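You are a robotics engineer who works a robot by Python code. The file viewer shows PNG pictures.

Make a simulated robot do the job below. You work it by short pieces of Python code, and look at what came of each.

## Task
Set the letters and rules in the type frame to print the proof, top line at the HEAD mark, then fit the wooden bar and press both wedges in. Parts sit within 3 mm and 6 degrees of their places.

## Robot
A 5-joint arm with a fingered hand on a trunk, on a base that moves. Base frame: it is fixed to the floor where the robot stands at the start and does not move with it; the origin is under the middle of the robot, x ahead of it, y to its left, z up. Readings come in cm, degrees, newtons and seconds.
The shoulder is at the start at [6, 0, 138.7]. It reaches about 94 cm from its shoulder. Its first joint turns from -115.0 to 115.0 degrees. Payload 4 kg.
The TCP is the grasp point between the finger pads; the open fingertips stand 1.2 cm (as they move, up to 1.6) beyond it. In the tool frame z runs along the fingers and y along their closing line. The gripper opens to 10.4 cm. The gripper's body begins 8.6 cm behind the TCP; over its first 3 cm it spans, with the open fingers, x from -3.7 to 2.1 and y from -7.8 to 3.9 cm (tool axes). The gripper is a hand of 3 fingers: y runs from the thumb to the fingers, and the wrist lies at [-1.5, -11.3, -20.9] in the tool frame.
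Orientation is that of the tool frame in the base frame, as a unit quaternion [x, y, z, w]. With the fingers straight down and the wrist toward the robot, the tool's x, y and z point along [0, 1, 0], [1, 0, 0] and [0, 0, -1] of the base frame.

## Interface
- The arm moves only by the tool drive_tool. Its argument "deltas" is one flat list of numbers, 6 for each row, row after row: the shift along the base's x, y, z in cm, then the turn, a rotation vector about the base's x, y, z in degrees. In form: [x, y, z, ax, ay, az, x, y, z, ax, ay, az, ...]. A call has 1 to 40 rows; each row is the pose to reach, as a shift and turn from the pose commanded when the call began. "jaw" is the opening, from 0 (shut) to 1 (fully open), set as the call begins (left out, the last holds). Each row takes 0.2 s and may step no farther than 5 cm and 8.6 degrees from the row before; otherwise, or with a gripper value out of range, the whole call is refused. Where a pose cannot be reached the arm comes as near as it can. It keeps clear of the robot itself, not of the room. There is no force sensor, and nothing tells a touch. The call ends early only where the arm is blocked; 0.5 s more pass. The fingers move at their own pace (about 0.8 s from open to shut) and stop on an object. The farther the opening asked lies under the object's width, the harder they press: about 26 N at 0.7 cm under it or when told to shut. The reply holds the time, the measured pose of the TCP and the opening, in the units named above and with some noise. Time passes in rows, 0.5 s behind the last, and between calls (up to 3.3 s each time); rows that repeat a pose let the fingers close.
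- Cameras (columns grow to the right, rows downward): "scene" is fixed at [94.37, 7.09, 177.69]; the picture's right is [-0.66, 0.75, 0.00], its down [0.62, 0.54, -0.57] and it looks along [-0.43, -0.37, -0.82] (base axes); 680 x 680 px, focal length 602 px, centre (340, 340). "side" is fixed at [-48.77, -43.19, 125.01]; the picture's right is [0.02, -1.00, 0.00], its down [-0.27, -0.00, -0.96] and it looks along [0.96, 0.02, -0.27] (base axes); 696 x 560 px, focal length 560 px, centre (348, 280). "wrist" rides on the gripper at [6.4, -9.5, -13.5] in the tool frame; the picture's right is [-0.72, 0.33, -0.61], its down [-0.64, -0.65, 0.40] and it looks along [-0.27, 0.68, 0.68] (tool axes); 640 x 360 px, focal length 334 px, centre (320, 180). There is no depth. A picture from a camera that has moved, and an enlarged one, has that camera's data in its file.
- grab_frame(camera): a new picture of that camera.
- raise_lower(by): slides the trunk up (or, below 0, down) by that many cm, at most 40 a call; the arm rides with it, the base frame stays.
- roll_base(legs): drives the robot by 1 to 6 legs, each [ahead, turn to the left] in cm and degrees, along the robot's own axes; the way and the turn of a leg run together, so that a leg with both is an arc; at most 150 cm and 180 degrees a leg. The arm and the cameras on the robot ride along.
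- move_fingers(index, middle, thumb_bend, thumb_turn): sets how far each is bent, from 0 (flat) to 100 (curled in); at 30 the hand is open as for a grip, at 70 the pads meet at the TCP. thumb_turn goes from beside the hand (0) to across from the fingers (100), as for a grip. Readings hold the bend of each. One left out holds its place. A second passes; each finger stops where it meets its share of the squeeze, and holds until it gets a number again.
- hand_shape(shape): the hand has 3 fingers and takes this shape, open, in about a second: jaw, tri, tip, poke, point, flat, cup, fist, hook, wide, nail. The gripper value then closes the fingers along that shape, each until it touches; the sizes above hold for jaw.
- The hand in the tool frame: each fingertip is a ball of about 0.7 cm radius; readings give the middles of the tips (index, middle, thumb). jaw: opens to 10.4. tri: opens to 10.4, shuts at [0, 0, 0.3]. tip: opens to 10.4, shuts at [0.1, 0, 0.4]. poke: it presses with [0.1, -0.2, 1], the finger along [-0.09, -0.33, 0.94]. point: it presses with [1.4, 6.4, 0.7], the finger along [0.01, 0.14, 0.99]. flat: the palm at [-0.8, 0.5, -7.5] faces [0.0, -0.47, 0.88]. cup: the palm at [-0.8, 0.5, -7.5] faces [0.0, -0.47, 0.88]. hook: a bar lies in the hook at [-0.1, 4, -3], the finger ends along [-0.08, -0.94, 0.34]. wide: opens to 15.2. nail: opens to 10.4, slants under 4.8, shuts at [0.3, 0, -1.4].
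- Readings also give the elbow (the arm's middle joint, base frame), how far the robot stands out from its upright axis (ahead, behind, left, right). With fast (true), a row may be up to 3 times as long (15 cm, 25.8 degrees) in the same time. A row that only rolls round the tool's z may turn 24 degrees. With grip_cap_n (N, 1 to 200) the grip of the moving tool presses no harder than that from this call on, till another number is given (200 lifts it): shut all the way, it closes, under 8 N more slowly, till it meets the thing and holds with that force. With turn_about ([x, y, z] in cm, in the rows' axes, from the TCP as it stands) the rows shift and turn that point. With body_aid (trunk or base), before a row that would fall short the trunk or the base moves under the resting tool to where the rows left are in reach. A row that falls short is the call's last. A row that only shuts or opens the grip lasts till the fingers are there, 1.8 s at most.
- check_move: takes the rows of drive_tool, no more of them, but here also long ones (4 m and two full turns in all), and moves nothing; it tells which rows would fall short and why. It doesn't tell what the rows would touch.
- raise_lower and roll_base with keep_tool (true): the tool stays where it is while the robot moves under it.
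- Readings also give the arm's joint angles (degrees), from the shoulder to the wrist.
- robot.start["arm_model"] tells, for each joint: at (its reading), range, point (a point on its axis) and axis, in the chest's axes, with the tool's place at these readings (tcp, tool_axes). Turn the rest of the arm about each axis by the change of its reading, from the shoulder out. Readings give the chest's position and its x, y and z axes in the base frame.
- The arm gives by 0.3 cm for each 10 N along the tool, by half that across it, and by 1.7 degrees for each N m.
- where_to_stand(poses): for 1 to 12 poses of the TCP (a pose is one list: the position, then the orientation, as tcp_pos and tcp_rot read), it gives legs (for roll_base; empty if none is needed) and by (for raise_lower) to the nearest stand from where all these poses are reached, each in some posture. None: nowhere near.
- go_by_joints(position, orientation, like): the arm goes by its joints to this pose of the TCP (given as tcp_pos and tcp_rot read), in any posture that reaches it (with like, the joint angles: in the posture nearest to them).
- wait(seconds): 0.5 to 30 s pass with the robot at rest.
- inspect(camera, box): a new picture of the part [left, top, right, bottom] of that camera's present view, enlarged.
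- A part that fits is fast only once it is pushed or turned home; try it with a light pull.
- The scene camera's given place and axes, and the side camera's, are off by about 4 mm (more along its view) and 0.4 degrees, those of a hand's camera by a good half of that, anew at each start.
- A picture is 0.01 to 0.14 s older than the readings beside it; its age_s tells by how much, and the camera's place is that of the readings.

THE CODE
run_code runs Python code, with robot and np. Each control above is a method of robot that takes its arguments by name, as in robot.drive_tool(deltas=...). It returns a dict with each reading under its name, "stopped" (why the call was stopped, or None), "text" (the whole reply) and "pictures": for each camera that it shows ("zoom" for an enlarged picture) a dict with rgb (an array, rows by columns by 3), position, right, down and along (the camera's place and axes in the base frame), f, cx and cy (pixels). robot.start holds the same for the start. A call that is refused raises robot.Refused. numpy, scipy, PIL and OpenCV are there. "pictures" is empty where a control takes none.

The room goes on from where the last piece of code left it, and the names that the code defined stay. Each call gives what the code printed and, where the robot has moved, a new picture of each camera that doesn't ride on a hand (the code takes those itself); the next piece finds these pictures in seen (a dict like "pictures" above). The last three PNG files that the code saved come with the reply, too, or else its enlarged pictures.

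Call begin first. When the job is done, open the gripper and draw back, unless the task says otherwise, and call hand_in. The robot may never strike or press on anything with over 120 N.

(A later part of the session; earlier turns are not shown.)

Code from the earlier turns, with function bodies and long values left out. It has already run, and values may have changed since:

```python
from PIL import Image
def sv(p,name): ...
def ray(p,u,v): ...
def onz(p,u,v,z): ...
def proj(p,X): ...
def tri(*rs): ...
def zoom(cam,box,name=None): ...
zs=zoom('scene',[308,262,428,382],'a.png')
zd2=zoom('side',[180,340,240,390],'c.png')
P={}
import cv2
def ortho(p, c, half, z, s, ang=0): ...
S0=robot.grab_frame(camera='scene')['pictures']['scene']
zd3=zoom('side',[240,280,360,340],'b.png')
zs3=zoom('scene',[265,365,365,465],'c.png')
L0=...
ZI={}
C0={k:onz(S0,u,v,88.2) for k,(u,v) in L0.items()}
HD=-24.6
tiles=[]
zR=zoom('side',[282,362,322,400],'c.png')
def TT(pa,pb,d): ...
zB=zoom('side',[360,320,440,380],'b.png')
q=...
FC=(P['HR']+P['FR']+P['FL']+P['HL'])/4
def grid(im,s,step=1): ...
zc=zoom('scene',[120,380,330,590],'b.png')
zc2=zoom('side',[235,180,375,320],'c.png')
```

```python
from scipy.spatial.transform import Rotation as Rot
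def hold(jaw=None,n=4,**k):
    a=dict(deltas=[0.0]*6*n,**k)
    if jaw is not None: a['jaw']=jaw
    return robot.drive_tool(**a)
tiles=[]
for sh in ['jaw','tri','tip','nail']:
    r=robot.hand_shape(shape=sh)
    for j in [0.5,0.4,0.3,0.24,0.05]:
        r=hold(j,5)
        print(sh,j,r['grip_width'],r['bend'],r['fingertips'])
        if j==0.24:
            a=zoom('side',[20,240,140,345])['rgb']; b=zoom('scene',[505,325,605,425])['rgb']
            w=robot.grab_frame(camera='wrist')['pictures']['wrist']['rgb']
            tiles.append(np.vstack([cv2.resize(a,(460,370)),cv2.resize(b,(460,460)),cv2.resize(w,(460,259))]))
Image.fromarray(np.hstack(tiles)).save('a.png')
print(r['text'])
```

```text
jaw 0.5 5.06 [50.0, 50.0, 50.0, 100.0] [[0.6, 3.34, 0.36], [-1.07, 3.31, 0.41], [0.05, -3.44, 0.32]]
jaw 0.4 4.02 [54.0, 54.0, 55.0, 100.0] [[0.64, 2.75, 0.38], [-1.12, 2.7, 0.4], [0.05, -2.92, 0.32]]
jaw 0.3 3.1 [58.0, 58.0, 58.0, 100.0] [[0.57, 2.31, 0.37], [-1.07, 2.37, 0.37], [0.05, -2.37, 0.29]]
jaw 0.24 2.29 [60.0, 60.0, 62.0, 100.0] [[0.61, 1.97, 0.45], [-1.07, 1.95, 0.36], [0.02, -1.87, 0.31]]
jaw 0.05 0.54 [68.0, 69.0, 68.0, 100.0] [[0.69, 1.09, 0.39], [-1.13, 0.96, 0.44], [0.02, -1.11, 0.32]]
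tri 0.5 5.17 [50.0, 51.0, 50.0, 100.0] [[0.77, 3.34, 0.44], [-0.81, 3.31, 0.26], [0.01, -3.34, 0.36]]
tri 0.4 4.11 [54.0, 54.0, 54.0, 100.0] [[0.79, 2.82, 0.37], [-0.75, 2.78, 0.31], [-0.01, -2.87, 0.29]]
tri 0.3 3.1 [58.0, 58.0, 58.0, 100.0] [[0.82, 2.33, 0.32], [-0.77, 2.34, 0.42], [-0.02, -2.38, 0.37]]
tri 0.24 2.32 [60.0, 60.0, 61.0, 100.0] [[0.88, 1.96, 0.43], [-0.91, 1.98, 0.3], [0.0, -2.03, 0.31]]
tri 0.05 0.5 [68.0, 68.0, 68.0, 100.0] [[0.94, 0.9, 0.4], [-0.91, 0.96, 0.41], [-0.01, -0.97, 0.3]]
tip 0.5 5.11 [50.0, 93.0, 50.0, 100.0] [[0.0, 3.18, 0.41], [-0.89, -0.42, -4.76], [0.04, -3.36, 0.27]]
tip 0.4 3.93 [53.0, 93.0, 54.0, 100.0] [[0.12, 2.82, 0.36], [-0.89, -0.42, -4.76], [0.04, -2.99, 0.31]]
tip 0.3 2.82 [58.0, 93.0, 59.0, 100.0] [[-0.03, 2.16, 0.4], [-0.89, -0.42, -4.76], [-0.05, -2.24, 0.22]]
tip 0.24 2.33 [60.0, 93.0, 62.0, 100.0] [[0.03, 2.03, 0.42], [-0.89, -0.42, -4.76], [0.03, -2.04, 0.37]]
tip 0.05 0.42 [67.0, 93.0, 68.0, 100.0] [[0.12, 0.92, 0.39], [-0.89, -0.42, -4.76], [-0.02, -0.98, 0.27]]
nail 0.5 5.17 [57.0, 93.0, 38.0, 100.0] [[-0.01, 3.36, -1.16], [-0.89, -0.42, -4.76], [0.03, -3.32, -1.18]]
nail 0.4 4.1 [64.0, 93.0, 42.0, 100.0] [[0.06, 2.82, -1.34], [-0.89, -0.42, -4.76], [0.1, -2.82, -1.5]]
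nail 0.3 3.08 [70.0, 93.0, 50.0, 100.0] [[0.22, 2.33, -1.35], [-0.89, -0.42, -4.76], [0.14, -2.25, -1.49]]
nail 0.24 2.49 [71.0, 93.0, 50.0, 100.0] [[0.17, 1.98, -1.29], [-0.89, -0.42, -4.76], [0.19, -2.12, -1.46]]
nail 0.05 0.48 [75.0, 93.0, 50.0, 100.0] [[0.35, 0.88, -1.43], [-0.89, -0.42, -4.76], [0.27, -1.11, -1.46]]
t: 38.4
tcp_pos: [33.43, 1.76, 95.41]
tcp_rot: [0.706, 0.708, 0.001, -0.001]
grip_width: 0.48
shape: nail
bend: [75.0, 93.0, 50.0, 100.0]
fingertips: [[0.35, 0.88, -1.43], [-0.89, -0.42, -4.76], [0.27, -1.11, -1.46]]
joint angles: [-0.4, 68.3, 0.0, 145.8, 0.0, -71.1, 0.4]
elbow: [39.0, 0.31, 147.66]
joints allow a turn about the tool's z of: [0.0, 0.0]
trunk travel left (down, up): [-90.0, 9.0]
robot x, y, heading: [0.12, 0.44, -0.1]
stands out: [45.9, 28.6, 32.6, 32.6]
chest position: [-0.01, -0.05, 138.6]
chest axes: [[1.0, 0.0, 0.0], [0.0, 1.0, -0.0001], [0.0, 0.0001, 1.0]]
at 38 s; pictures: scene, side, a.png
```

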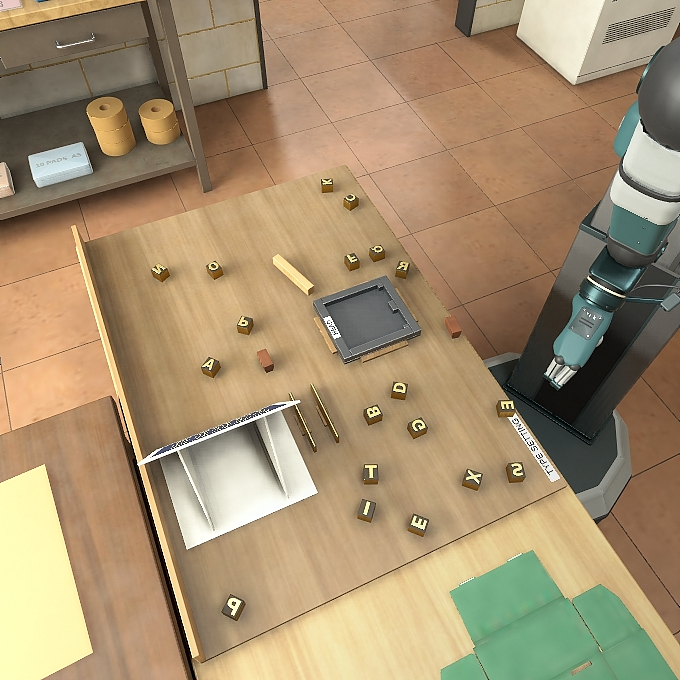

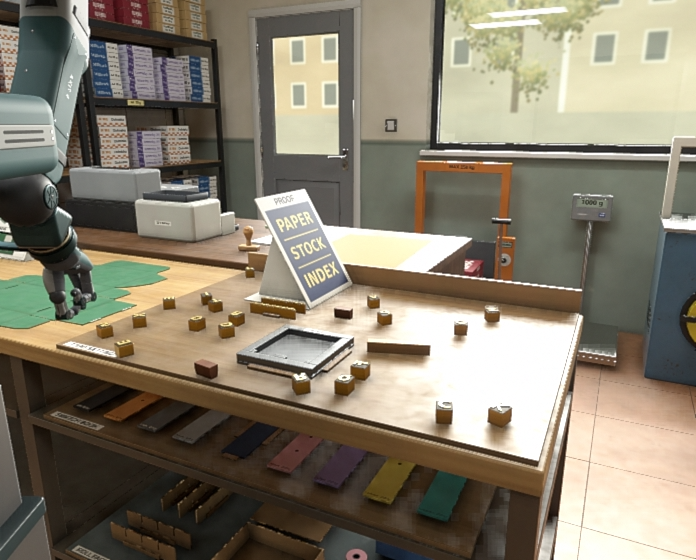

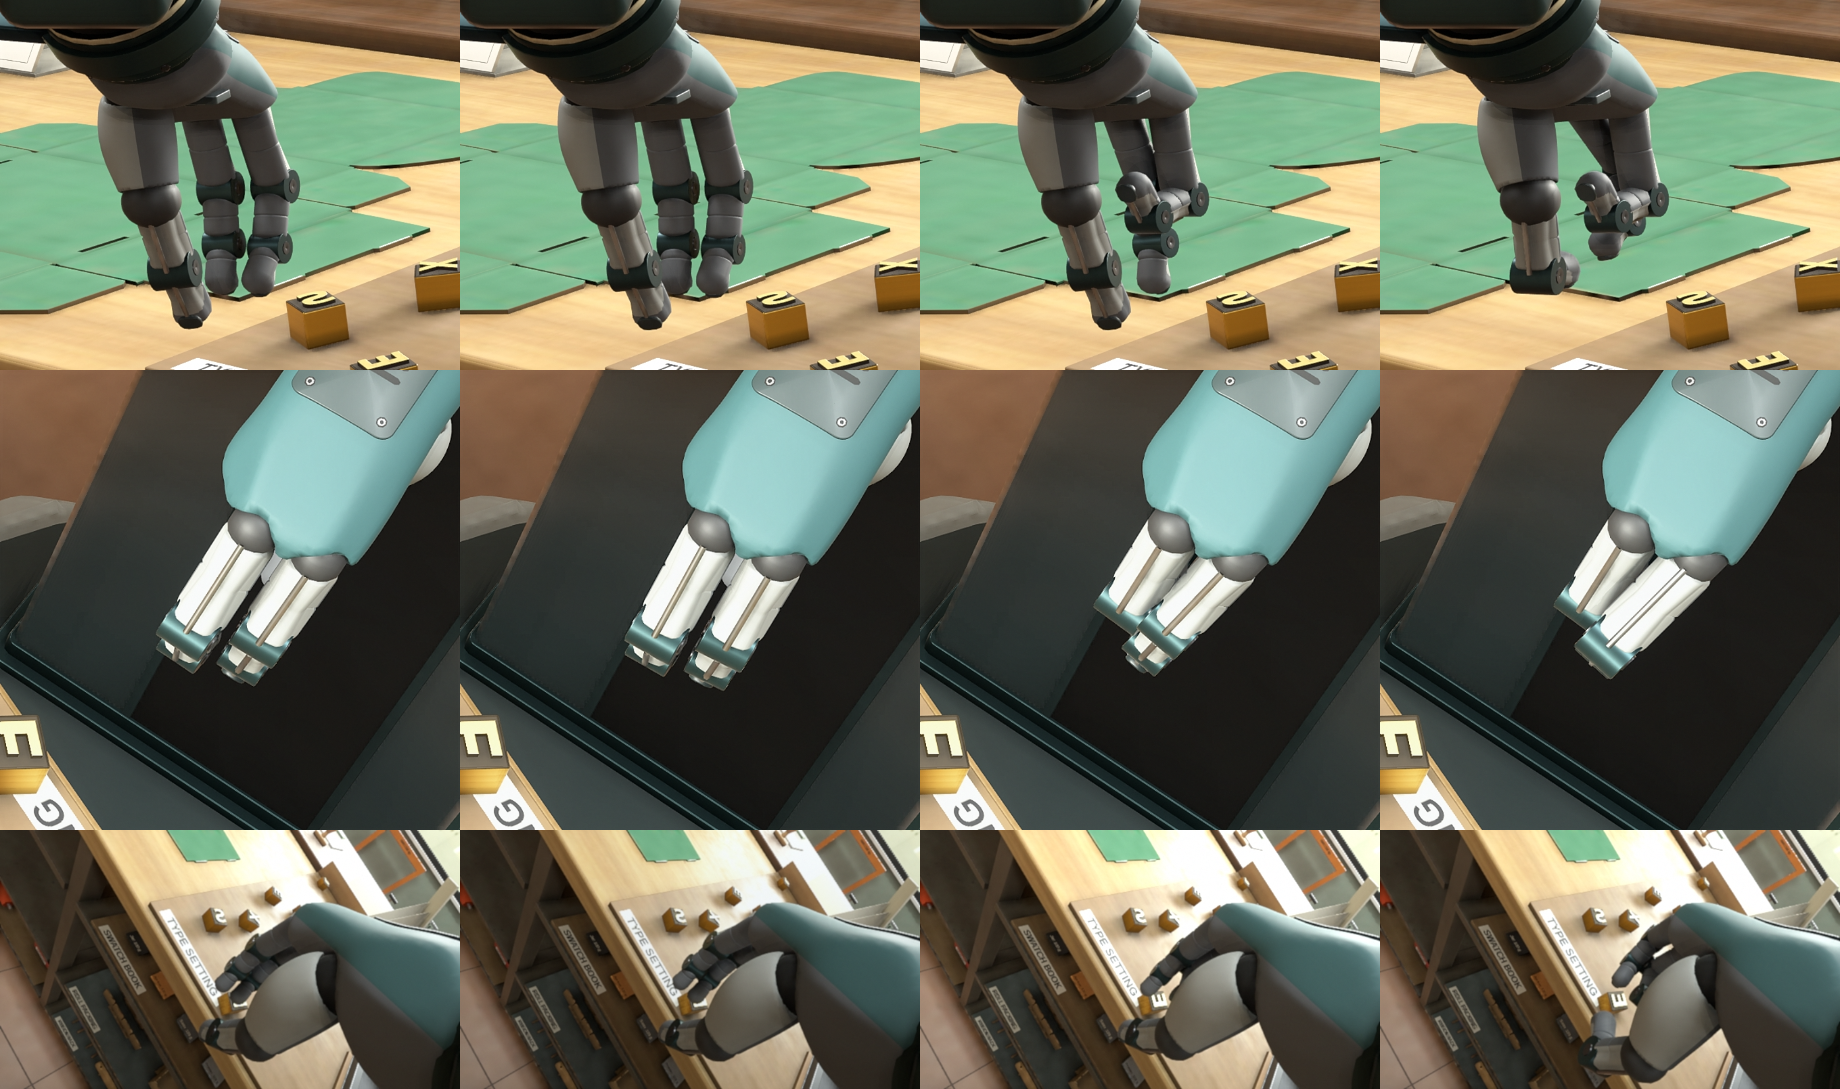

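```python
robot.hand_shape(shape='jaw')
for b in [0,10,20,30,45,60,70,75,80,85,90,100]:
    r=robot.move_fingers(index=b,middle=b,thumb_bend=10,thumb_turn=100)
    f=np.array(r['fingertips']); print('F',b,r['bend'],f[0],f[1],'h,d',np.array([f[0,1]*.8-f[0,2]*.6,f[0,1]*.6+f[0,2]*.8]))
robot.move_fingers(index=20,middle=20)
for b in [0,10,20,30,45,60,70,75,80,85,90,100]:
    r=robot.move_fingers(thumb_bend=b,thumb_turn=100)
    f=np.array(r['fingertips']); print('T',b,r['bend'],f[2],'h,d',np.array([f[2,1]*.8-f[2,2]*.6,f[2,1]*.6+f[2,2]*.8]))
for t in [80,60,40]:
  for b in [50,70,90]:
    r=robot.move_fingers(thumb_bend=b,thumb_turn=t)
    f=np.array(r['fingertips']); print('T',t,b,r['bend'],f[2],'h,d',np.array([f[2,1]*.8-f[2,2]*.6,f[2,1]*.6+f[2,2]*.8]))
r=robot.hand_shape(shape='jaw'); print(r['t'])
```

```text
F 0 [4.0, 5.0, 14.0, 100.0] [ 1.07  9.32 -2.15] [-1.07 10.02 -1.45] h,d [8.75 3.87]
F 10 [10.0, 10.0, 16.0, 100.0] [ 1.01  8.68 -1.24] [-1.03  9.3  -0.74] h,d [7.69 4.22]
F 20 [20.0, 20.0, 4.0, 100.0] [ 0.79  7.3  -0.37] [-1.12  7.59 -0.02] h,d [6.06 4.08]
F 30 [30.0, 30.0, 0.0, 97.0] [0.68 5.86 0.29] [-1.09  5.89  0.35] h,d [4.51 3.75]
F 45 [40.0, 45.0, 18.0, 95.0] [0.72 4.6  0.47] [-1.09  3.93  0.33] h,d [3.4  3.14]
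F 60 [60.0, 60.0, 15.0, 95.0] [0.6  2.09 0.39] [-1.1   2.01  0.42] h,d [1.44 1.57]
F 70 [70.0, 70.0, 14.0, 95.0] [0.57 0.76 0.42] [-1.08  0.69  0.46] h,d [0.36 0.79]
F 75 [75.0, 75.0, 13.0, 95.0] [ 0.55 -0.39 -0.29] [-1.04 -0.27 -0.58] h,d [-0.14 -0.47]
F 80 [80.0, 80.0, 12.0, 95.0] [ 0.54 -1.18 -1.4 ] [-1.   -0.92 -1.64] h,d [-0.1  -1.83]
F 85 [85.0, 85.0, 11.0, 95.0] [ 0.37 -1.62 -2.49] [-1.01 -1.38 -2.69] h,d [ 0.2  -2.96]
F 90 [90.0, 90.0, 11.0, 95.0] [ 0.46 -1.63 -3.84] [-1.   -1.43 -3.87] h,d [ 1.   -4.05]
F 100 [97.0, 100.0, 11.0, 95.0] [ 0.47 -0.99 -5.25] [-1.01 -0.83 -5.64] h,d [ 2.36 -4.79]
T 0 [53.0, 37.0, 0.0, 100.0] [ 0.37 -7.87 -0.79] h,d [-5.82 -5.35]
T 10 [35.0, 21.0, 3.0, 96.0] [ 0.2  -7.48 -0.47] h,d [-5.7  -4.86]
T 20 [20.0, 20.0, 21.0, 97.0] [ 0.05 -6.79 -0.21] h,d [-5.31 -4.24]
T 30 [20.0, 20.0, 24.0, 97.0] [ 0.   -6.02  0.21] h,d [-4.94 -3.44]
T 45 [20.0, 20.0, 33.0, 99.0] [ 0.   -4.99  0.35] h,d [-4.2  -2.71]
T 60 [20.0, 20.0, 61.0, 100.0] [-0.16 -2.77  0.52] h,d [-2.53 -1.25]
T 70 [20.0, 20.0, 73.0, 100.0] [ 0.04 -0.8   0.26] h,d [-0.8  -0.27]
T 75 [20.0, 20.0, 79.0, 100.0] [ 0.2   0.14 -0.06] h,d [0.15 0.04]
T 80 [20.0, 20.0, 90.0, 82.0] [ 0.58  0.62 -0.17] h,d [0.6  0.24]
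T 85 [20.0, 20.0, 94.0, 77.0] [ 0.97  1.12 -0.54] h,d [1.22 0.24]
T 90 [20.0, 20.0, 100.0, 65.0] [ 2.01  1.67 -1.04] h,d [1.96 0.17]
T 100 [20.0, 20.0, 100.0, 43.0] [ 2.88  3.02 -2.42] h,d [ 3.87 -0.12]
T 80 50 [20.0, 20.0, 84.0, 32.0] [ 5.93 -0.22 -1.57] h,d [ 0.77 -1.39]
T 80 70 [20.0, 20.0, 33.0, 46.0] [ 6.32 -1.51 -1.19] h,d [-0.49 -1.86]
T 80 90 [20.0, 20.0, 90.0, 36.0] [ 4.46  1.72 -1.69] h,d [ 2.39 -0.32]
T 60 50 [20.0, 20.0, 71.0, 32.0] [ 6.43 -0.9  -1.62] h,d [ 0.25 -1.84]
T 60 70 [20.0, 20.0, 75.0, 41.0] [ 6.54 -1.39 -1.21] h,d [-0.39 -1.8 ]
T 60 90 [20.0, 20.0, 99.0, 27.0] [ 4.86  2.07 -2.32] h,d [ 3.05 -0.61]
T 40 50 [20.0, 20.0, 37.0, 28.0] [ 7.17 -0.75 -2.25] h,d [ 0.75 -2.25]
T 40 70 [20.0, 20.0, 75.0, 32.0] [ 7.15 -0.88 -1.88] h,d [ 0.42 -2.03]
T 40 90 [20.0, 20.0, 96.0, 26.0] [ 5.27  2.58 -2.91] h,d [ 3.81 -0.78]
79.0
at 79 s; pictures: scene, side
```

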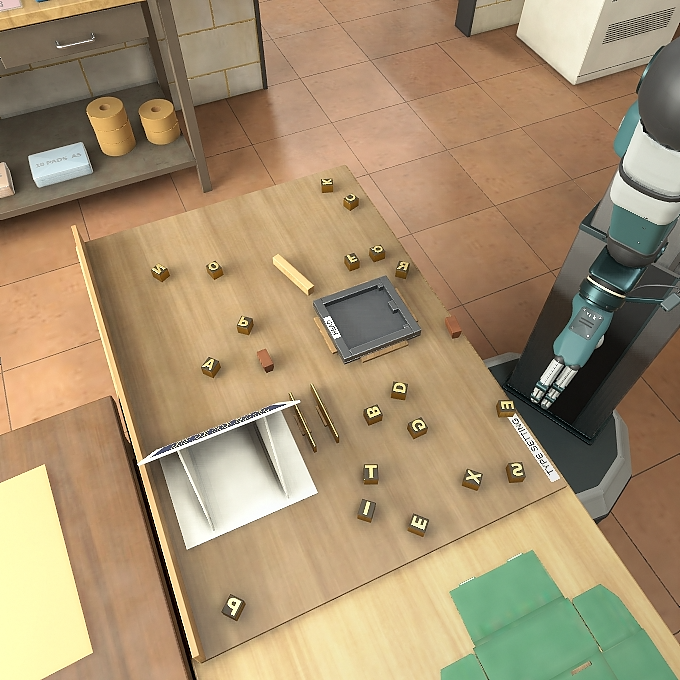

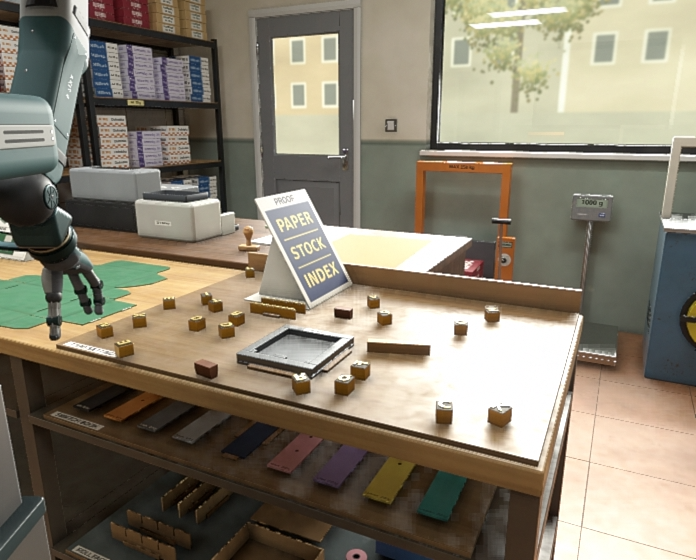

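```python
HD=-24.6
eU=np.array([np.cos(np.radians(HD)),np.sin(np.radians(HD))]); eW=np.array([-eU[1],eU[0]])
O2=np.array([40.89,-33.10])
def toT(X):
    X=np.asarray(X,float); d=X[...,:2]-O2
    return np.concatenate([np.stack([d@eU,d@eW],-1),X[...,2:]],-1)
def toB(T):
    T=np.asarray(T,float)
    return np.concatenate([O2+T[...,0:1]*eU+T[...,1:2]*eW,T[...,2:]],-1)
for k,(a,b) in dict(topnear=((583,67),(146,76)),topfar=((59,272),(348,37)),baseL=((640,365),(104,477))).items():
    X,e=tri(ray(zc,*a),ray(zc2,*b)); print(k,toT(X),e)
print('card foot',toT(onz(zc2,360,519,87)),toT(onz(zc2,537,424,87)),'base far L',toT(onz(zc,217,548,87.2)))
for k in C0: print(k,toT(C0[k]),end='; ')
print('rules',toT([58.34,-30.6]),toT([62.79,-20.68]),toT([61.92,-32.28]),toT([66.45,-22.33]))
D0=robot.grab_frame(camera='side')['pictures']['side']
print('board corner',toT(onz(S0,345,165,87)),toT(onz(D0,538,462,87)), 'robot',toT([0,0]))
im=ortho(S0,toB([-70,-40]),130,0,4,HD).copy()
for U in range(-200,61,20):
    v=int((60-U)*4); cv2.line(im,(0,v),(1040,v),(255,255,255),1); cv2.putText(im,str(U),(2,v-2),0,.5,(0,0,255),1)
for W in range(-160,91,20):
    u=int((90-W)*4); cv2.line(im,(u,0),(u,1040),(255,255,255),1); cv2.putText(im,str(W),(u+2,1035),0,.5,(0,0,255),1)
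Image.fromarray(im).save('a.png')
ze=zoom('side',[380,380,620,560],'b.png'); ze2=zoom('scene',[460,330,660,530],'c.png')
```

```text
topnear [ 21.32  22.78 110.  ] [0.02, 0.02]
topfar [ 42.29  22.65 109.94] [0.15, 0.15]
baseL [21.35 26.85 87.23] [0.01, 0.01]
card foot [21.69 10.48 87.  ] [42.43  9.78 87.  ] base far L [42.26 26.88 87.2 ]
K [ -7.68 -36.23  88.2 ]; C [-10.23 -29.19  88.2 ]; F [ -3.33 -13.78  88.2 ]; Q [ -8.8  -13.66  88.2 ]; R [-11.41  -7.84  88.2 ]; N [ 32.17 -26.58  88.2 ]; O [ 22.29 -22.99  88.2 ]; P1 [21.2  -7.59 88.2 ]; A [29.61 -1.41 88.2 ]; D [ 1.7 16.2 88.2]; B [ 7.77 18.51 88.2 ]; G [ 2.31 23.78 88.2 ]; E1 [-13.05  26.63  88.2 ]; T [12.66 27.84 88.2 ]; X [-1.34 35.03 88.2 ]; S [-8.24 36.87 88.2 ]; I [15.71 32.75 88.2 ]; E2 [ 9.76 37.91 88.2 ]; P2 [38.52 37.45 88.2 ]; W1 [20.48  1.1  88.2 ]; W2 [-13.55   8.27  88.2 ]; BAR [  8.61 -15.42  88.2 ]; rules [14.83  9.54] [14.74 20.41] [18.78  9.5 ] [18.76 20.43]
board corner [-14.66 -42.01  87.  ] [-15.73 -41.65  87.  ] robot [-50.96  13.07]
at 84 s; pictures: a.png, b.png, c.png
```

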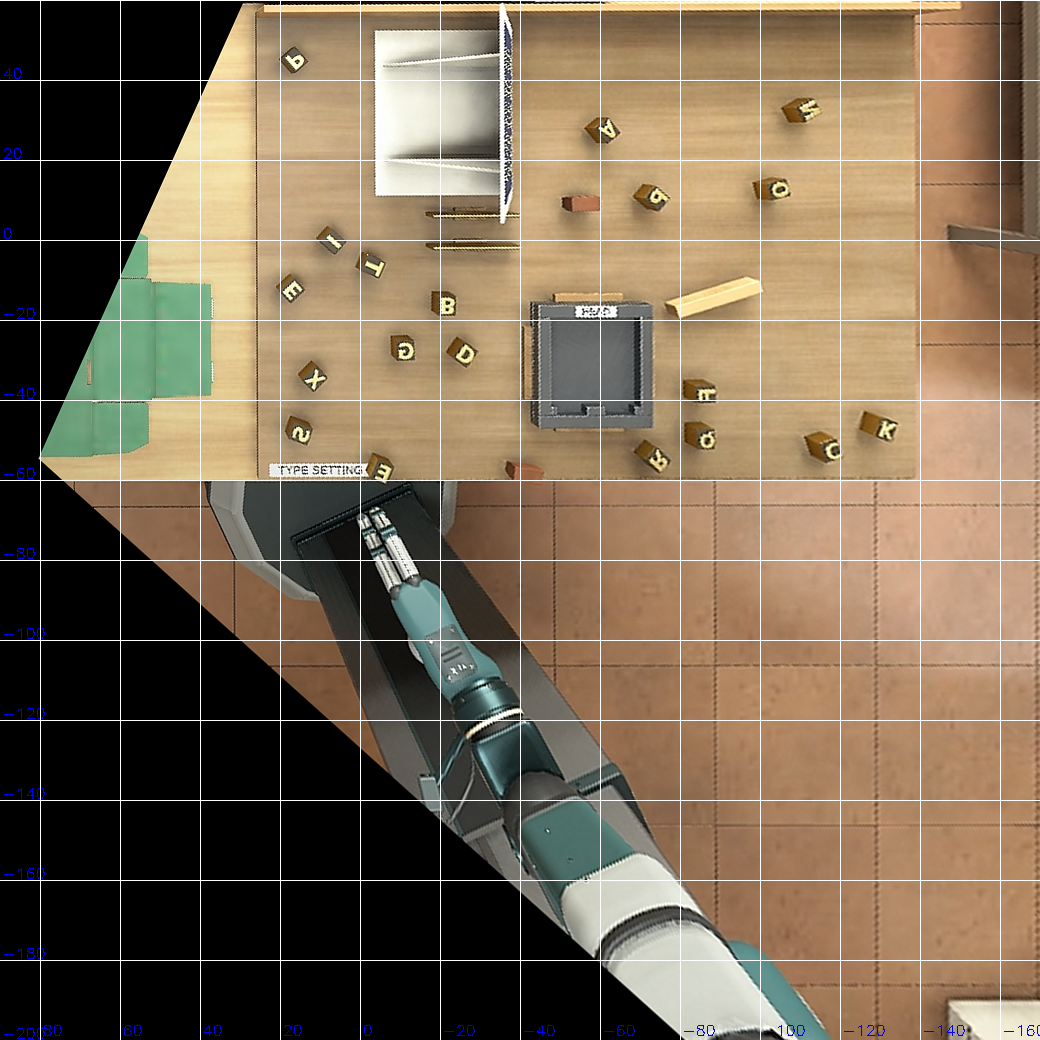

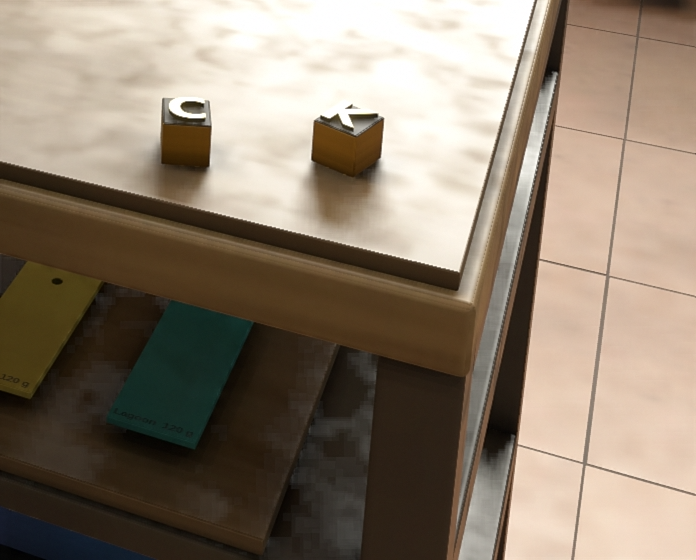

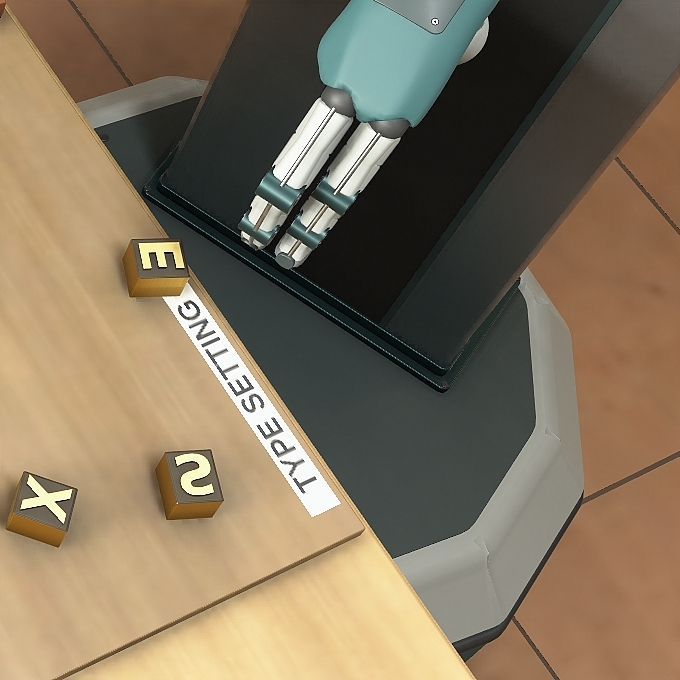

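```python
AM=robot.start['arm_model']
def fk_chest(q):
    R=np.array(AM['tool_axes']).T; p=np.array(AM['tcp'],float); pts=np.array(AM['point'],float)
    for i in range(6,-1,-1):
        ax=np.array(AM['axis'][i],float)
        if np.linalg.norm(ax)<.5: continue
        M=Rot.from_rotvec(ax/np.linalg.norm(ax)*np.radians(q[i]-AM['at'][i])).as_matrix(); c=np.array(AM['point'][i])
        p=M@(p-c)+c; R=M@R
    return p,R
def Rz(a): return Rot.from_euler('z',a,degrees=True).as_matrix()
def Ry(a): return Rot.from_euler('y',a,degrees=True).as_matrix()
RV=np.array([[0,1,0],[1,0,0],[0,0,-1.]]).T
_R=np.array(AM['tool_axes']).T
AXT=_R.T@np.array(AM['axis'][6]); AXT/=np.linalg.norm(AXT)
WT=_R.T@(np.array(AM['point'][5])-np.array(AM['tcp']))
print('roll axis in tool',AXT,'wrist in tool',WT, _R.T@(np.array(AM['point'][6])-np.array(AM['tcp'])))
AXT=np.array([0,.6018,.7987]); AXT/=np.linalg.norm(AXT)
ST={}
def upd(r):
    ST['r']=r; ST['p']=np.array(r['tcp_pos']); ST['R']=Rot.from_quat(r['tcp_rot']).as_matrix()
    ST['q']=np.array(r['joint angles']); ST['c']=np.array(r['chest position']); ST['h']=np.degrees(np.arctan2(r['chest axes'][0][1],r['chest axes'][0][0]))
    ST['sh']=ST['c'][:2]+6*np.array([np.cos(np.radians(ST['h'])),np.sin(np.radians(ST['h']))])
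    if r.get('stopped'): print('STOPPED:',r['stopped'])
    return r
def toolR(p,pitch=0,roll=0,sh=None):
    # reachable tool rotation at base point p; pitch>0 swings the fingers outward; roll = joint 7
    sh=ST['sh'] if sh is None else sh
    Rl=Ry(-pitch)@RV@Rot.from_rotvec(AXT*np.radians(roll)).as_matrix()
    off=-(Rl@WT)[1]; d=np.asarray(p)[:2]-sh
    a=np.degrees(np.arctan2(d[1],d[0])-np.arcsin(off/np.linalg.norm(d)))
    return Rz(a)@Rl
def pr_of(R,p):
    w=p+R@WT; d=w[:2]-ST['sh']; a=np.degrees(np.arctan2(d[1],d[0]))
    a=ST['h']-ST['q'][0]
    Rl=Rz(-a)@R; ax=Rl@AXT
    pitch=np.degrees(np.arctan2(ax[0],-ax[2]))-np.degrees(np.arctan2(AXT[1],AXT[2]))
    roll=np.degrees(Rot.from_matrix(RV.T@Ry(pitch)@Rl).as_rotvec()@AXT)
    return pitch,roll
def yawT(R=None):
    R=ST['R'] if R is None else R
    return (np.degrees(np.arctan2(R[1,1],R[0,1]))-HD+180)%360-180
def show(t=''):
    pr=pr_of(ST['R'],ST['p'])
    print(t,'tcpT',toT(ST['p']),'yaw %.1f pitch %.1f roll %.1f'%(yawT(),*pr),'q',ST['q'][[0,1,3,5,6]],'base',toT(ST['c']),'%.1f'%(ST['h']-HD),'w',ST['r']['grip_width'],'t',ST['r']['t'])
upd(robot.wait(seconds=.5)); show()
print(toolR(ST['p']),ST['R'])
p0=ST['p'].copy();R0=ST['R'].copy()
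p1=p0+[3,-6,6]; R1=toolR(p1)
d=np.r_[p1-p0,np.degrees(Rot.from_matrix(R1@R0.T).as_rotvec())]
r=upd(robot.drive_tool(deltas=list(np.concatenate([d*k/4 for k in range(1,5)])))); show(); print(p1,ST['p'],np.degrees(Rot.from_matrix(R1@ST['R'].T).as_rotvec())); print(r['text'])
for i in range(4):
    r=upd(robot.wait(seconds=.5)); print(r['tcp_pos'],r['tcp_rot'],r['chest position'],r['robot x, y, heading'])
```

```text
roll axis in tool [0.  0.6 0.8] wrist in tool [ -1.51 -11.35 -20.92] [ -1.51  -7.13 -15.33]
 tcpT [-21.29  28.58  95.41] yaw 24.8 pitch 0.0 roll 0.3 q [ -0.4  68.3 145.8 -71.1   0.4] base [-50.95  13.02 138.6 ] 24.6 w 9.63 t 86.8
[[-0.01  1.    0.  ]
 [ 1.    0.01  0.  ]
 [ 0.    0.   -1.  ]] [[-0.  1. -0.]
 [ 1.  0.  0.]
 [ 0.  0. -1.]]
 tcpT [-20.33  27.9   96.47] yaw 22.7 pitch -0.0 roll 0.4 q [  1.7  65.5 146.7 -69.2   0.3] base [-50.94  13.03 138.6 ] 24.6 w 9.63 t 87.8
[ 36.43  -4.25 101.41] [34.02  0.73 96.47] [-0.32  0.03 -8.73]
t: 87.8
tcp_pos: [34.02, 0.73, 96.47]
tcp_rot: [0.719, 0.695, 0.002, -0.002]
grip_width: 9.63
shape: jaw
bend: [31.0, 30.0, 34.0, 97.0]
fingertips: [[0.6, 5.78, 0.26], [-1.11, 5.91, 0.4], [0.14, -5.97, 0.04]]
joint angles: [1.7, 65.5, 0.0, 146.7, 0.0, -69.2, 0.3]
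elbow: [38.51, -1.07, 149.21]
out of reach, approached as far as the arm can: row 1 (row 1: joint 3 at its end (1 is at the shoulder); short by 0.6 cm and 1.0 degrees)
joints allow a turn about the tool's z of: [0.0, 0.0]
trunk travel left (down, up): [-90.0, 9.0]
robot x, y, heading: [0.12, 0.44, -0.1]
stands out: [45.4, 28.6, 32.6, 32.6]
chest position: [0.0, -0.05, 138.6]
chest axes: [[1.0, 0.0, -0.0001], [0.0, 1.0, -0.0001], [0.0001, 0.0001, 1.0]]
[34.01, 0.73, 96.45] [0.719, 0.695, 0.001, -0.001] [0.0, -0.05, 138.6] [0.12, 0.44, -0.1]
[34.01, 0.73, 96.45] [0.719, 0.695, 0.001, -0.001] [0.0, -0.05, 138.6] [0.12, 0.44, -0.1]
[34.01, 0.73, 96.45] [0.719, 0.695, 0.001, -0.001] [-0.01, -0.05, 138.6] [0.12, 0.44, -0.1]
[34.01, 0.73, 96.45] [0.719, 0.695, 0.001, -0.001] [-0.01, -0.05, 138.6] [0.12, 0.44, -0.1]
at 92 s; pictures: scene, side
```

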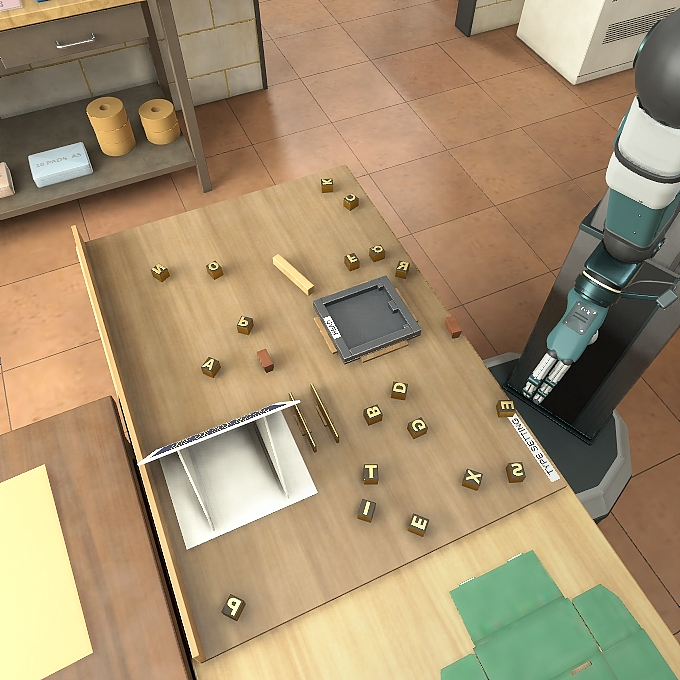

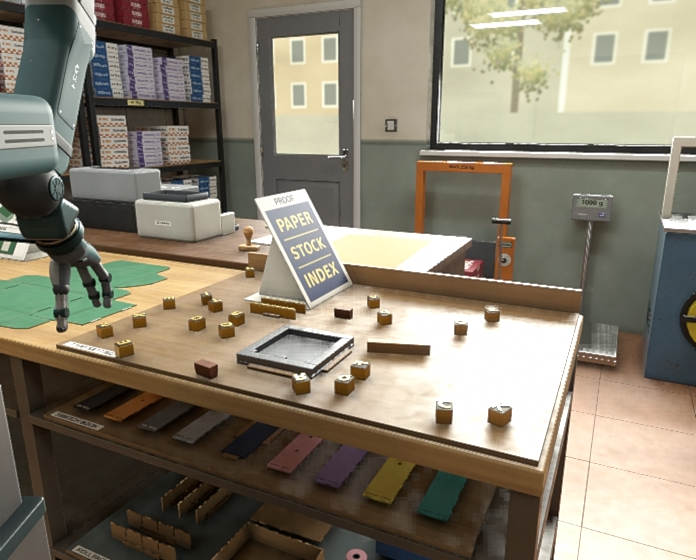

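```python
CM={}
def sync():
    CM['p']=ST['p'].copy(); CM['R']=ST['R'].copy(); CM['pr']=np.array(pr_of(ST['R'],ST['p']))
def ik(p,pitch=0,roll=0,sh=None,zsh=None):
    sh=ST['sh'] if sh is None else sh; zsh=ST['c'][2] if zsh is None else zsh
    R=toolR(p,pitch,roll,sh); w=p+R@WT
    r=np.linalg.norm(w[:2]-sh); dz=w[2]-zsh; D=np.hypot(r,dz); l1,l2=34.13,35.67
    if D>l1+l2: return dict(ok=False,D=D)
    el=np.degrees(np.pi-np.arccos(np.clip((l1*l1+l2*l2-D*D)/(2*l1*l2),-1,1)))
    up=np.degrees(np.arctan2(dz,r)+np.arccos(np.clip((l1*l1+D*D-l2*l2)/(2*l1*D),-1,1)))
    q2=68.3-(up-15.43); q4=el+145.83-133.55; q6=-71.13-pitch-(q2-68.3)-(q4-145.83)
    az=np.degrees(np.arctan2(*(w[:2]-sh)[::-1]))
    return dict(ok=bool(q4<146 and abs(q6)<113 and D<69.4),D=D,q2=q2,q4=q4,q6=q6,az=az)
def path(pts,step=2.0,jaw=None,rs=6.0,tail=0,**kw):
    # pts: list of (base point, pitch, roll); rows follow the reachable orientations
    seq=[]; p=CM['p'].copy(); pr=CM['pr'].copy()
    for (q,pi,ro) in pts:
        q=np.asarray(q,float); e=np.array([pi,ro],float)
        da=np.degrees(np.linalg.norm(Rot.from_matrix(toolR(q,0,0)@toolR(p,0,0).T).as_rotvec()))
        n=int(max(1,np.ceil(np.linalg.norm(q-p)/step),np.ceil((np.abs(e-pr).sum()+da*1.15)/rs)))
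        for k in range(1,n+1):
            x=p+(q-p)*k/n; y=pr+(e-pr)*k/n; seq.append((x,toolR(x,*y),y))
        p=q; pr=e
    seq+= [seq[-1]]*tail
    for x,R,y in seq:
        s=ik(x,*y)
        if not s['ok'] and (s['D']>69.6 or s.get('q4',0)>147.2 or abs(s.get('q6',0))>114.5): raise RuntimeError(('unreachable',toT(x),s))
    for i in range(0,len(seq),40):
        ch=seq[i:i+40]
        rows=np.concatenate([np.r_[x-CM['p'],np.degrees(Rot.from_matrix(R@CM['R'].T).as_rotvec())] for x,R,y in ch])
        a=dict(deltas=[float(v) for v in rows],**kw)
        if jaw is not None and i==0: a['jaw']=float(jaw)
        r=upd(robot.drive_tool(**a))
        if r['stopped'] or 'out of reach' in r['text']:
            print([l for l in r['text'].split('\n') if 'reach' in l or 'block' in l]); sync(); raise RuntimeError('move cut short')
        CM['p'],CM['R'],CM['pr']=ch[-1][0].copy(),ch[-1][1].copy(),ch[-1][2].copy()
    return r
def err(): return ST['p']-CM['p'],np.degrees(Rot.from_matrix(ST['R']@CM['R'].T).as_rotvec())
def mv(T,pitch=0,roll=0,fix=False,**k):
    r=path([(toB(T),pitch,roll)],**k)
    if fix:
        for i in range(2):
            e,a=err()
            if np.linalg.norm(e)<.035 and np.linalg.norm(a)<.35: break
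            if np.linalg.norm(e)>1.0: raise RuntimeError(('large error',e))
            sync(); r=path([(toB(T),pitch,roll)],tail=1)
    return r
print(ik(ST['p']),ST['q'])
upd(hold(None,2)); show('zero move'); sync()
mv([-10,22,97]); show(); print(err(),ik(CM['p']))
mv([-5,10,100]); show(); print(err(),ik(CM['p']))
mv([0,0,100],fix=True); show(); print(err(),ik(CM['p']))
mv([0,0,100],10,20); show(); print(err(),ik(CM['p'],10,20))
mv([0,0,100]); show(); print(err(),ik(CM['p']))
```

```text
{'ok': False, 'D': np.float64(26.975551607536328), 'q2': np.float64(65.33674485817055), 'q4': np.float64(146.8766670585369), 'q6': np.float64(-69.21341191670743), 'az': np.float64(-1.4978633223657916)} [  1.8  65.5   0.  146.7   0.  -69.2   0.2]
zero move tcpT [-20.34  27.9   96.45] yaw 22.7 pitch -0.0 roll 0.2 q [  1.8  65.5 146.7 -69.2   0.2] base [-50.95  13.02 138.6 ] 24.6 w 9.63 t 94.1
 tcpT [-9.87 21.88 96.93] yaw 7.8 pitch 0.0 roll -0.1 q [ 16.9  58.9 137.  -53.   -0.1] base [-50.94  13.04 138.6 ] 24.6 w 9.63 t 96.2
(array([ 0.06, -0.17, -0.07]), array([-0.16,  0.02, -0.18])) {'ok': True, 'D': np.float64(32.204932229177906), 'q2': np.float64(58.71080036463722), 'q4': np.float64(137.38016357763775), 'q6': np.float64(-53.09096394227495), 'az': np.float64(-16.677926728238443)}
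 tcpT [ -5.04   9.97 100.08] yaw -10.0 pitch -0.3 roll -0.0 q [ 34.6  52.  133.1 -41.9   0. ] base [-50.94  12.99 138.6 ] 24.6 w 9.63 t 98.3
(array([-0.05, -0.01,  0.08]), array([ 0.15,  0.21, -0.06])) {'ok': True, 'D': np.float64(34.37395473085858), 'q2': np.float64(51.935996160014135), 'q4': np.float64(133.32406426336212), 'q6': np.float64(-42.26006042337624), 'az': np.float64(-34.44404178984907)}
 tcpT [ -0.02  -0.02 100.04] yaw -20.7 pitch -0.0 roll 0.0 q [ 45.3  53.3 121.  -31.3  -0.1] base [-50.93  13.01 138.6 ] 24.6 w 9.63 t 101.9
(array([-0.03, -0.01,  0.04]), array([ 0.  ,  0.  , -0.11])) {'ok': True, 'D': np.float64(40.70891794411075), 'q2': np.float64(53.375420341021055), 'q4': np.float64(120.96386079854133), 'q6': np.float64(-31.339281139562374), 'az': np.float64(-45.234973013533654)}
 tcpT [  0.01   0.   100.06] yaw -37.9 pitch 10.1 roll 19.8 q [ 46.6  57.4 125.4 -49.9  19.7] base [-50.92  13.01 138.6 ] 24.6 w 9.63 t 103.7
(array([0.01, 0.  , 0.06]), array([-0.17,  0.04,  0.07])) {'ok': True, 'D': np.float64(38.56041849403228), 'q2': np.float64(57.46486328759268), 'q4': np.float64(125.25276213143121), 'q6': np.float64(-49.717625419023875), 'az': np.float64(-46.57107491910837)}
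 tcpT [  0.     0.09 100.04] yaw -20.6 pitch -0.1 roll -0.0 q [ 45.3  53.4 120.9 -31.4   0. ] base [-50.93  13.01 138.6 ] 24.6 w 9.63 t 105.4
(array([0.04, 0.08, 0.04]), array([0.11, 0.04, 0.02])) {'ok': True, 'D': np.float64(40.70891794411075), 'q2': np.float64(53.375420341021055), 'q4': np.float64(120.96386079854133), 'q6': np.float64(-31.339281139562374), 'az': np.float64(-45.234973013533654)}
at 106 s; pictures: scene, side
```

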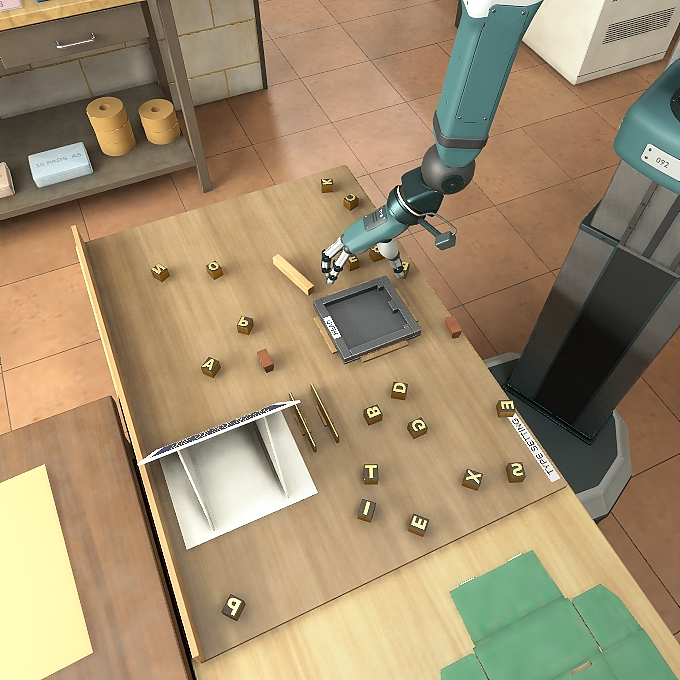

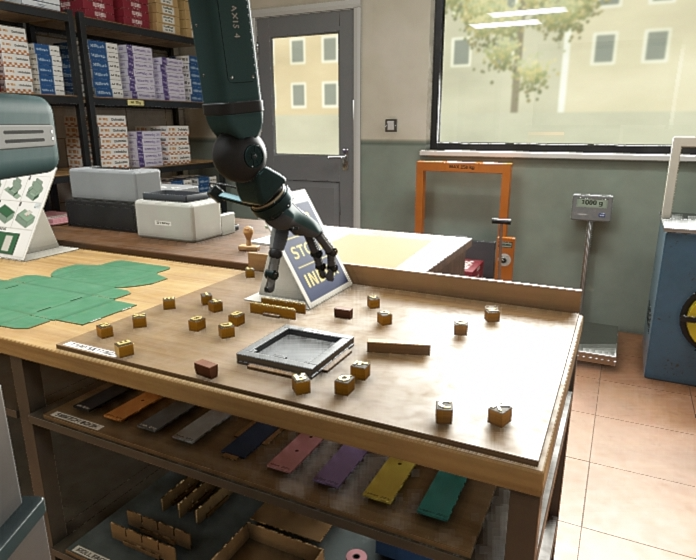

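```python
def tipsW(r=None):
    r=ST['r'] if r is None else r
    return np.array(r['tcp_pos'])+np.array(r['fingertips'])@Rot.from_quat(r['tcp_rot']).as_matrix().T
CAM=dict(scene=S0,side=D0)
def look(cam,X,half_cm=4,name=None):
    p=CAM[cam]; u,v=proj(p,X); d=(np.asarray(X)-p['position'])@p['along']; h=max(half_cm*p['f']/d,10)
    H,W=p['rgb'].shape[:2]
    hv=h*H/W
    u=np.clip(u,h,W-h); v=np.clip(v,hv,H-hv)
    return zoom(cam,[round(u-h),round(v-hv),round(u+h),round(v+hv)],name)
def circ(p,pts,rad=.7,col=(255,0,0),im=None):
    im=p['rgb'].copy() if im is None else im
    for X in pts:
        u,v=proj(p,X); d=(X-p['position'])@p['along']
        cv2.circle(im,(int(round((u-.5)*16)),int(round((v-.5)*16))),int(rad*p['f']/d*16),col,1,cv2.LINE_AA,4)
    return im
upd(robot.hand_shape(shape='tip')); upd(hold(.26,6))
mv([0,0,93],fix=True); upd(robot.wait(seconds=.5)); show(); print(ST['r']['fingertips'])
a=look('scene',ST['p']+[0,0,2],5); b=look('side',ST['p']+[0,0,2],6)
Image.fromarray(circ(a,tipsW())).save('a.png'); Image.fromarray(circ(b,tipsW())).save('b.png')
w=robot.grab_frame(camera='wrist')['pictures']['wrist']; Image.fromarray(circ(w,tipsW())).save('c.png')
```

```text
tcpT [-0.02  0.02 92.98] yaw -20.5 pitch -0.0 roll -0.4 q [ 45.3  65.4 113.8 -36.2  -0.4] base [-50.93  13.01 138.6 ] 24.6 w 2.44 t 114.4
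[[0.04, 2.05, 0.35], [-0.86, -0.42, -4.77], [-0.01, -2.07, 0.27]]
at 114 s; pictures: scene, side, a.png, b.png, c.png
```

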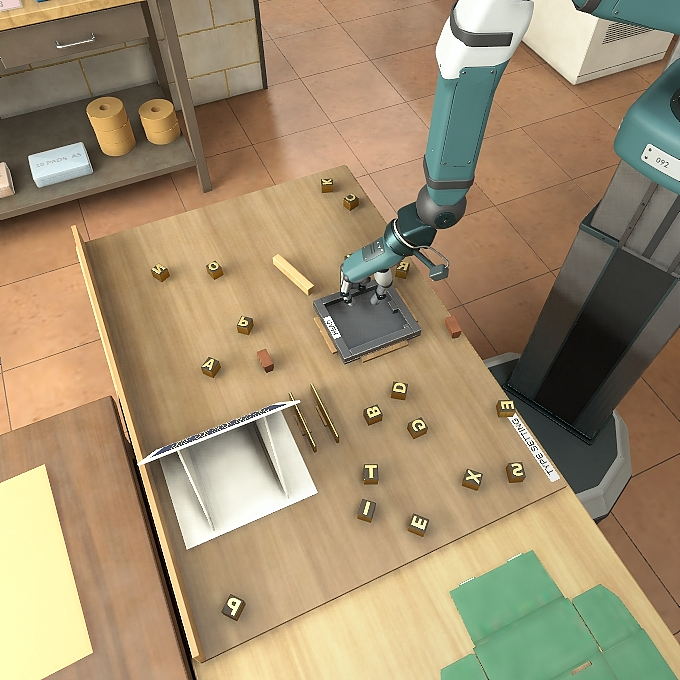

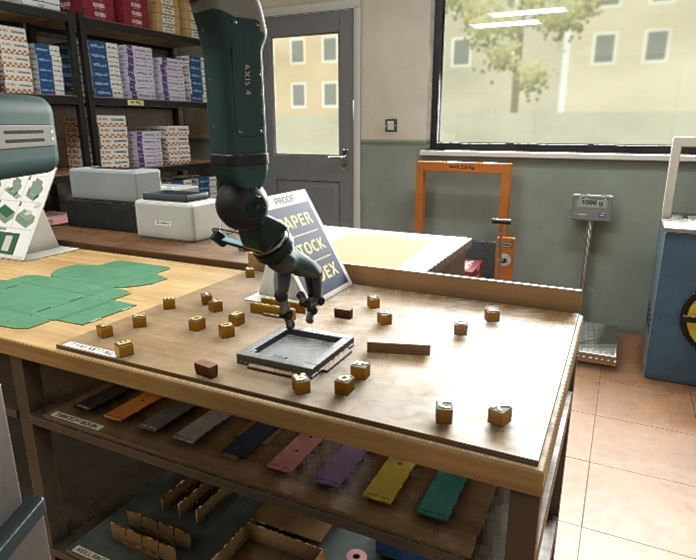

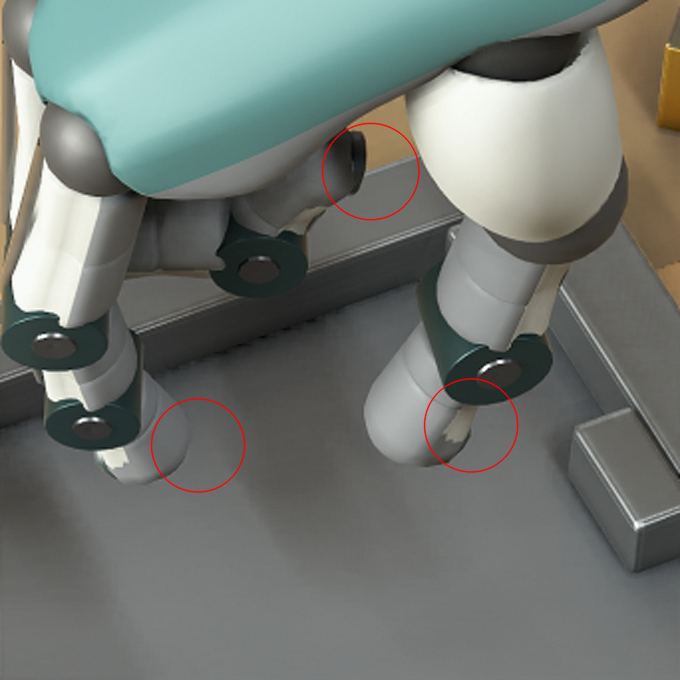

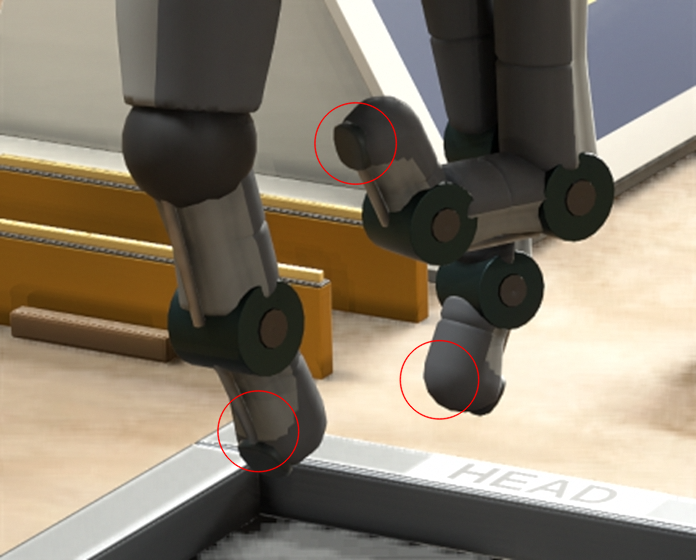

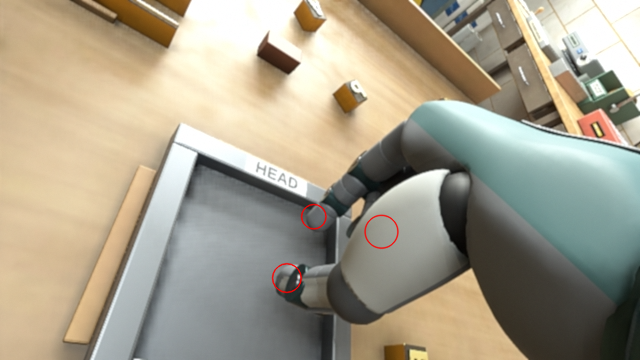

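```python
CAL=[]
poses=[([0,0,93],0,0),([0,0,95],0,25),([0,0,95],0,-25),([0,0,95],20,0),([0,0,95],-20,0),([0,0,104],0,0),
([-8,-30,93],0,0),([-8,-30,96],0,-25),([5,-30,94],10,-20),([20,-15,93],15,0),([20,-5,96],0,15),([10,5,93],0,0),
([-12,5,93],0,0),([-5,20,93],0,25),([8,22,94],0,25),([8,36,94],0,35),([-6,38,94],0,45),([-6,38,100],-10,55),([0,10,100],-15,-15),([0,-15,93],0,0)]
for T,pi,ro in poses:
    c=toT(CM['p']); 
    path([(toB([c[0],c[1],max(c[2],96)]),*CM['pr']),(toB([T[0],T[1],max(T[2],96)]),pi,ro),(toB(T),pi,ro)],step=3)
    r=upd(robot.wait(seconds=.7))
    a=look('scene',ST['p']+[0,0,1.5],5); b=look('side',ST['p']+[0,0,1.5],6)
    r2=upd(robot.wait(seconds=.5))
    CAL.append(dict(p=(np.array(r['tcp_pos'])+ST['p'])/2,R=ST['R'].copy(),a=a,b=b,f=np.array(r['fingertips'])))
def sheet(ims,n,sz):
    t=[cv2.resize(i,sz,interpolation=cv2.INTER_AREA) for i in ims]
    while len(t)%n: t.append(t[0]*0)
    return Image.fromarray(np.vstack([np.hstack(t[i:i+n]) for i in range(0,len(t),n)]))
sheet([c['a']['rgb'] for c in CAL],5,(340,340)).save('a.png'); sheet([c['b']['rgb'] for c in CAL],5,(348,280)).save('b.png')
print(np.mean([c['f'] for c in CAL],0),np.std([c['f'] for c in CAL],0)); show()
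```

```text
[[ 0.04  2.05  0.35]
 [-0.86 -0.42 -4.77]
 [-0.01 -2.07  0.27]] [[0. 0. 0.]
 [0. 0. 0.]
 [0. 0. 0.]]
 tcpT [ -0.04 -15.26  93.01] yaw -35.4 pitch 0.1 roll -0.4 q [ 60.2  67.7 100.9 -25.6  -0.4] base [-50.92  13.   138.6 ] 24.6 w 2.44 t 182.8
at 183 s; pictures: scene, side, a.png, b.png
```

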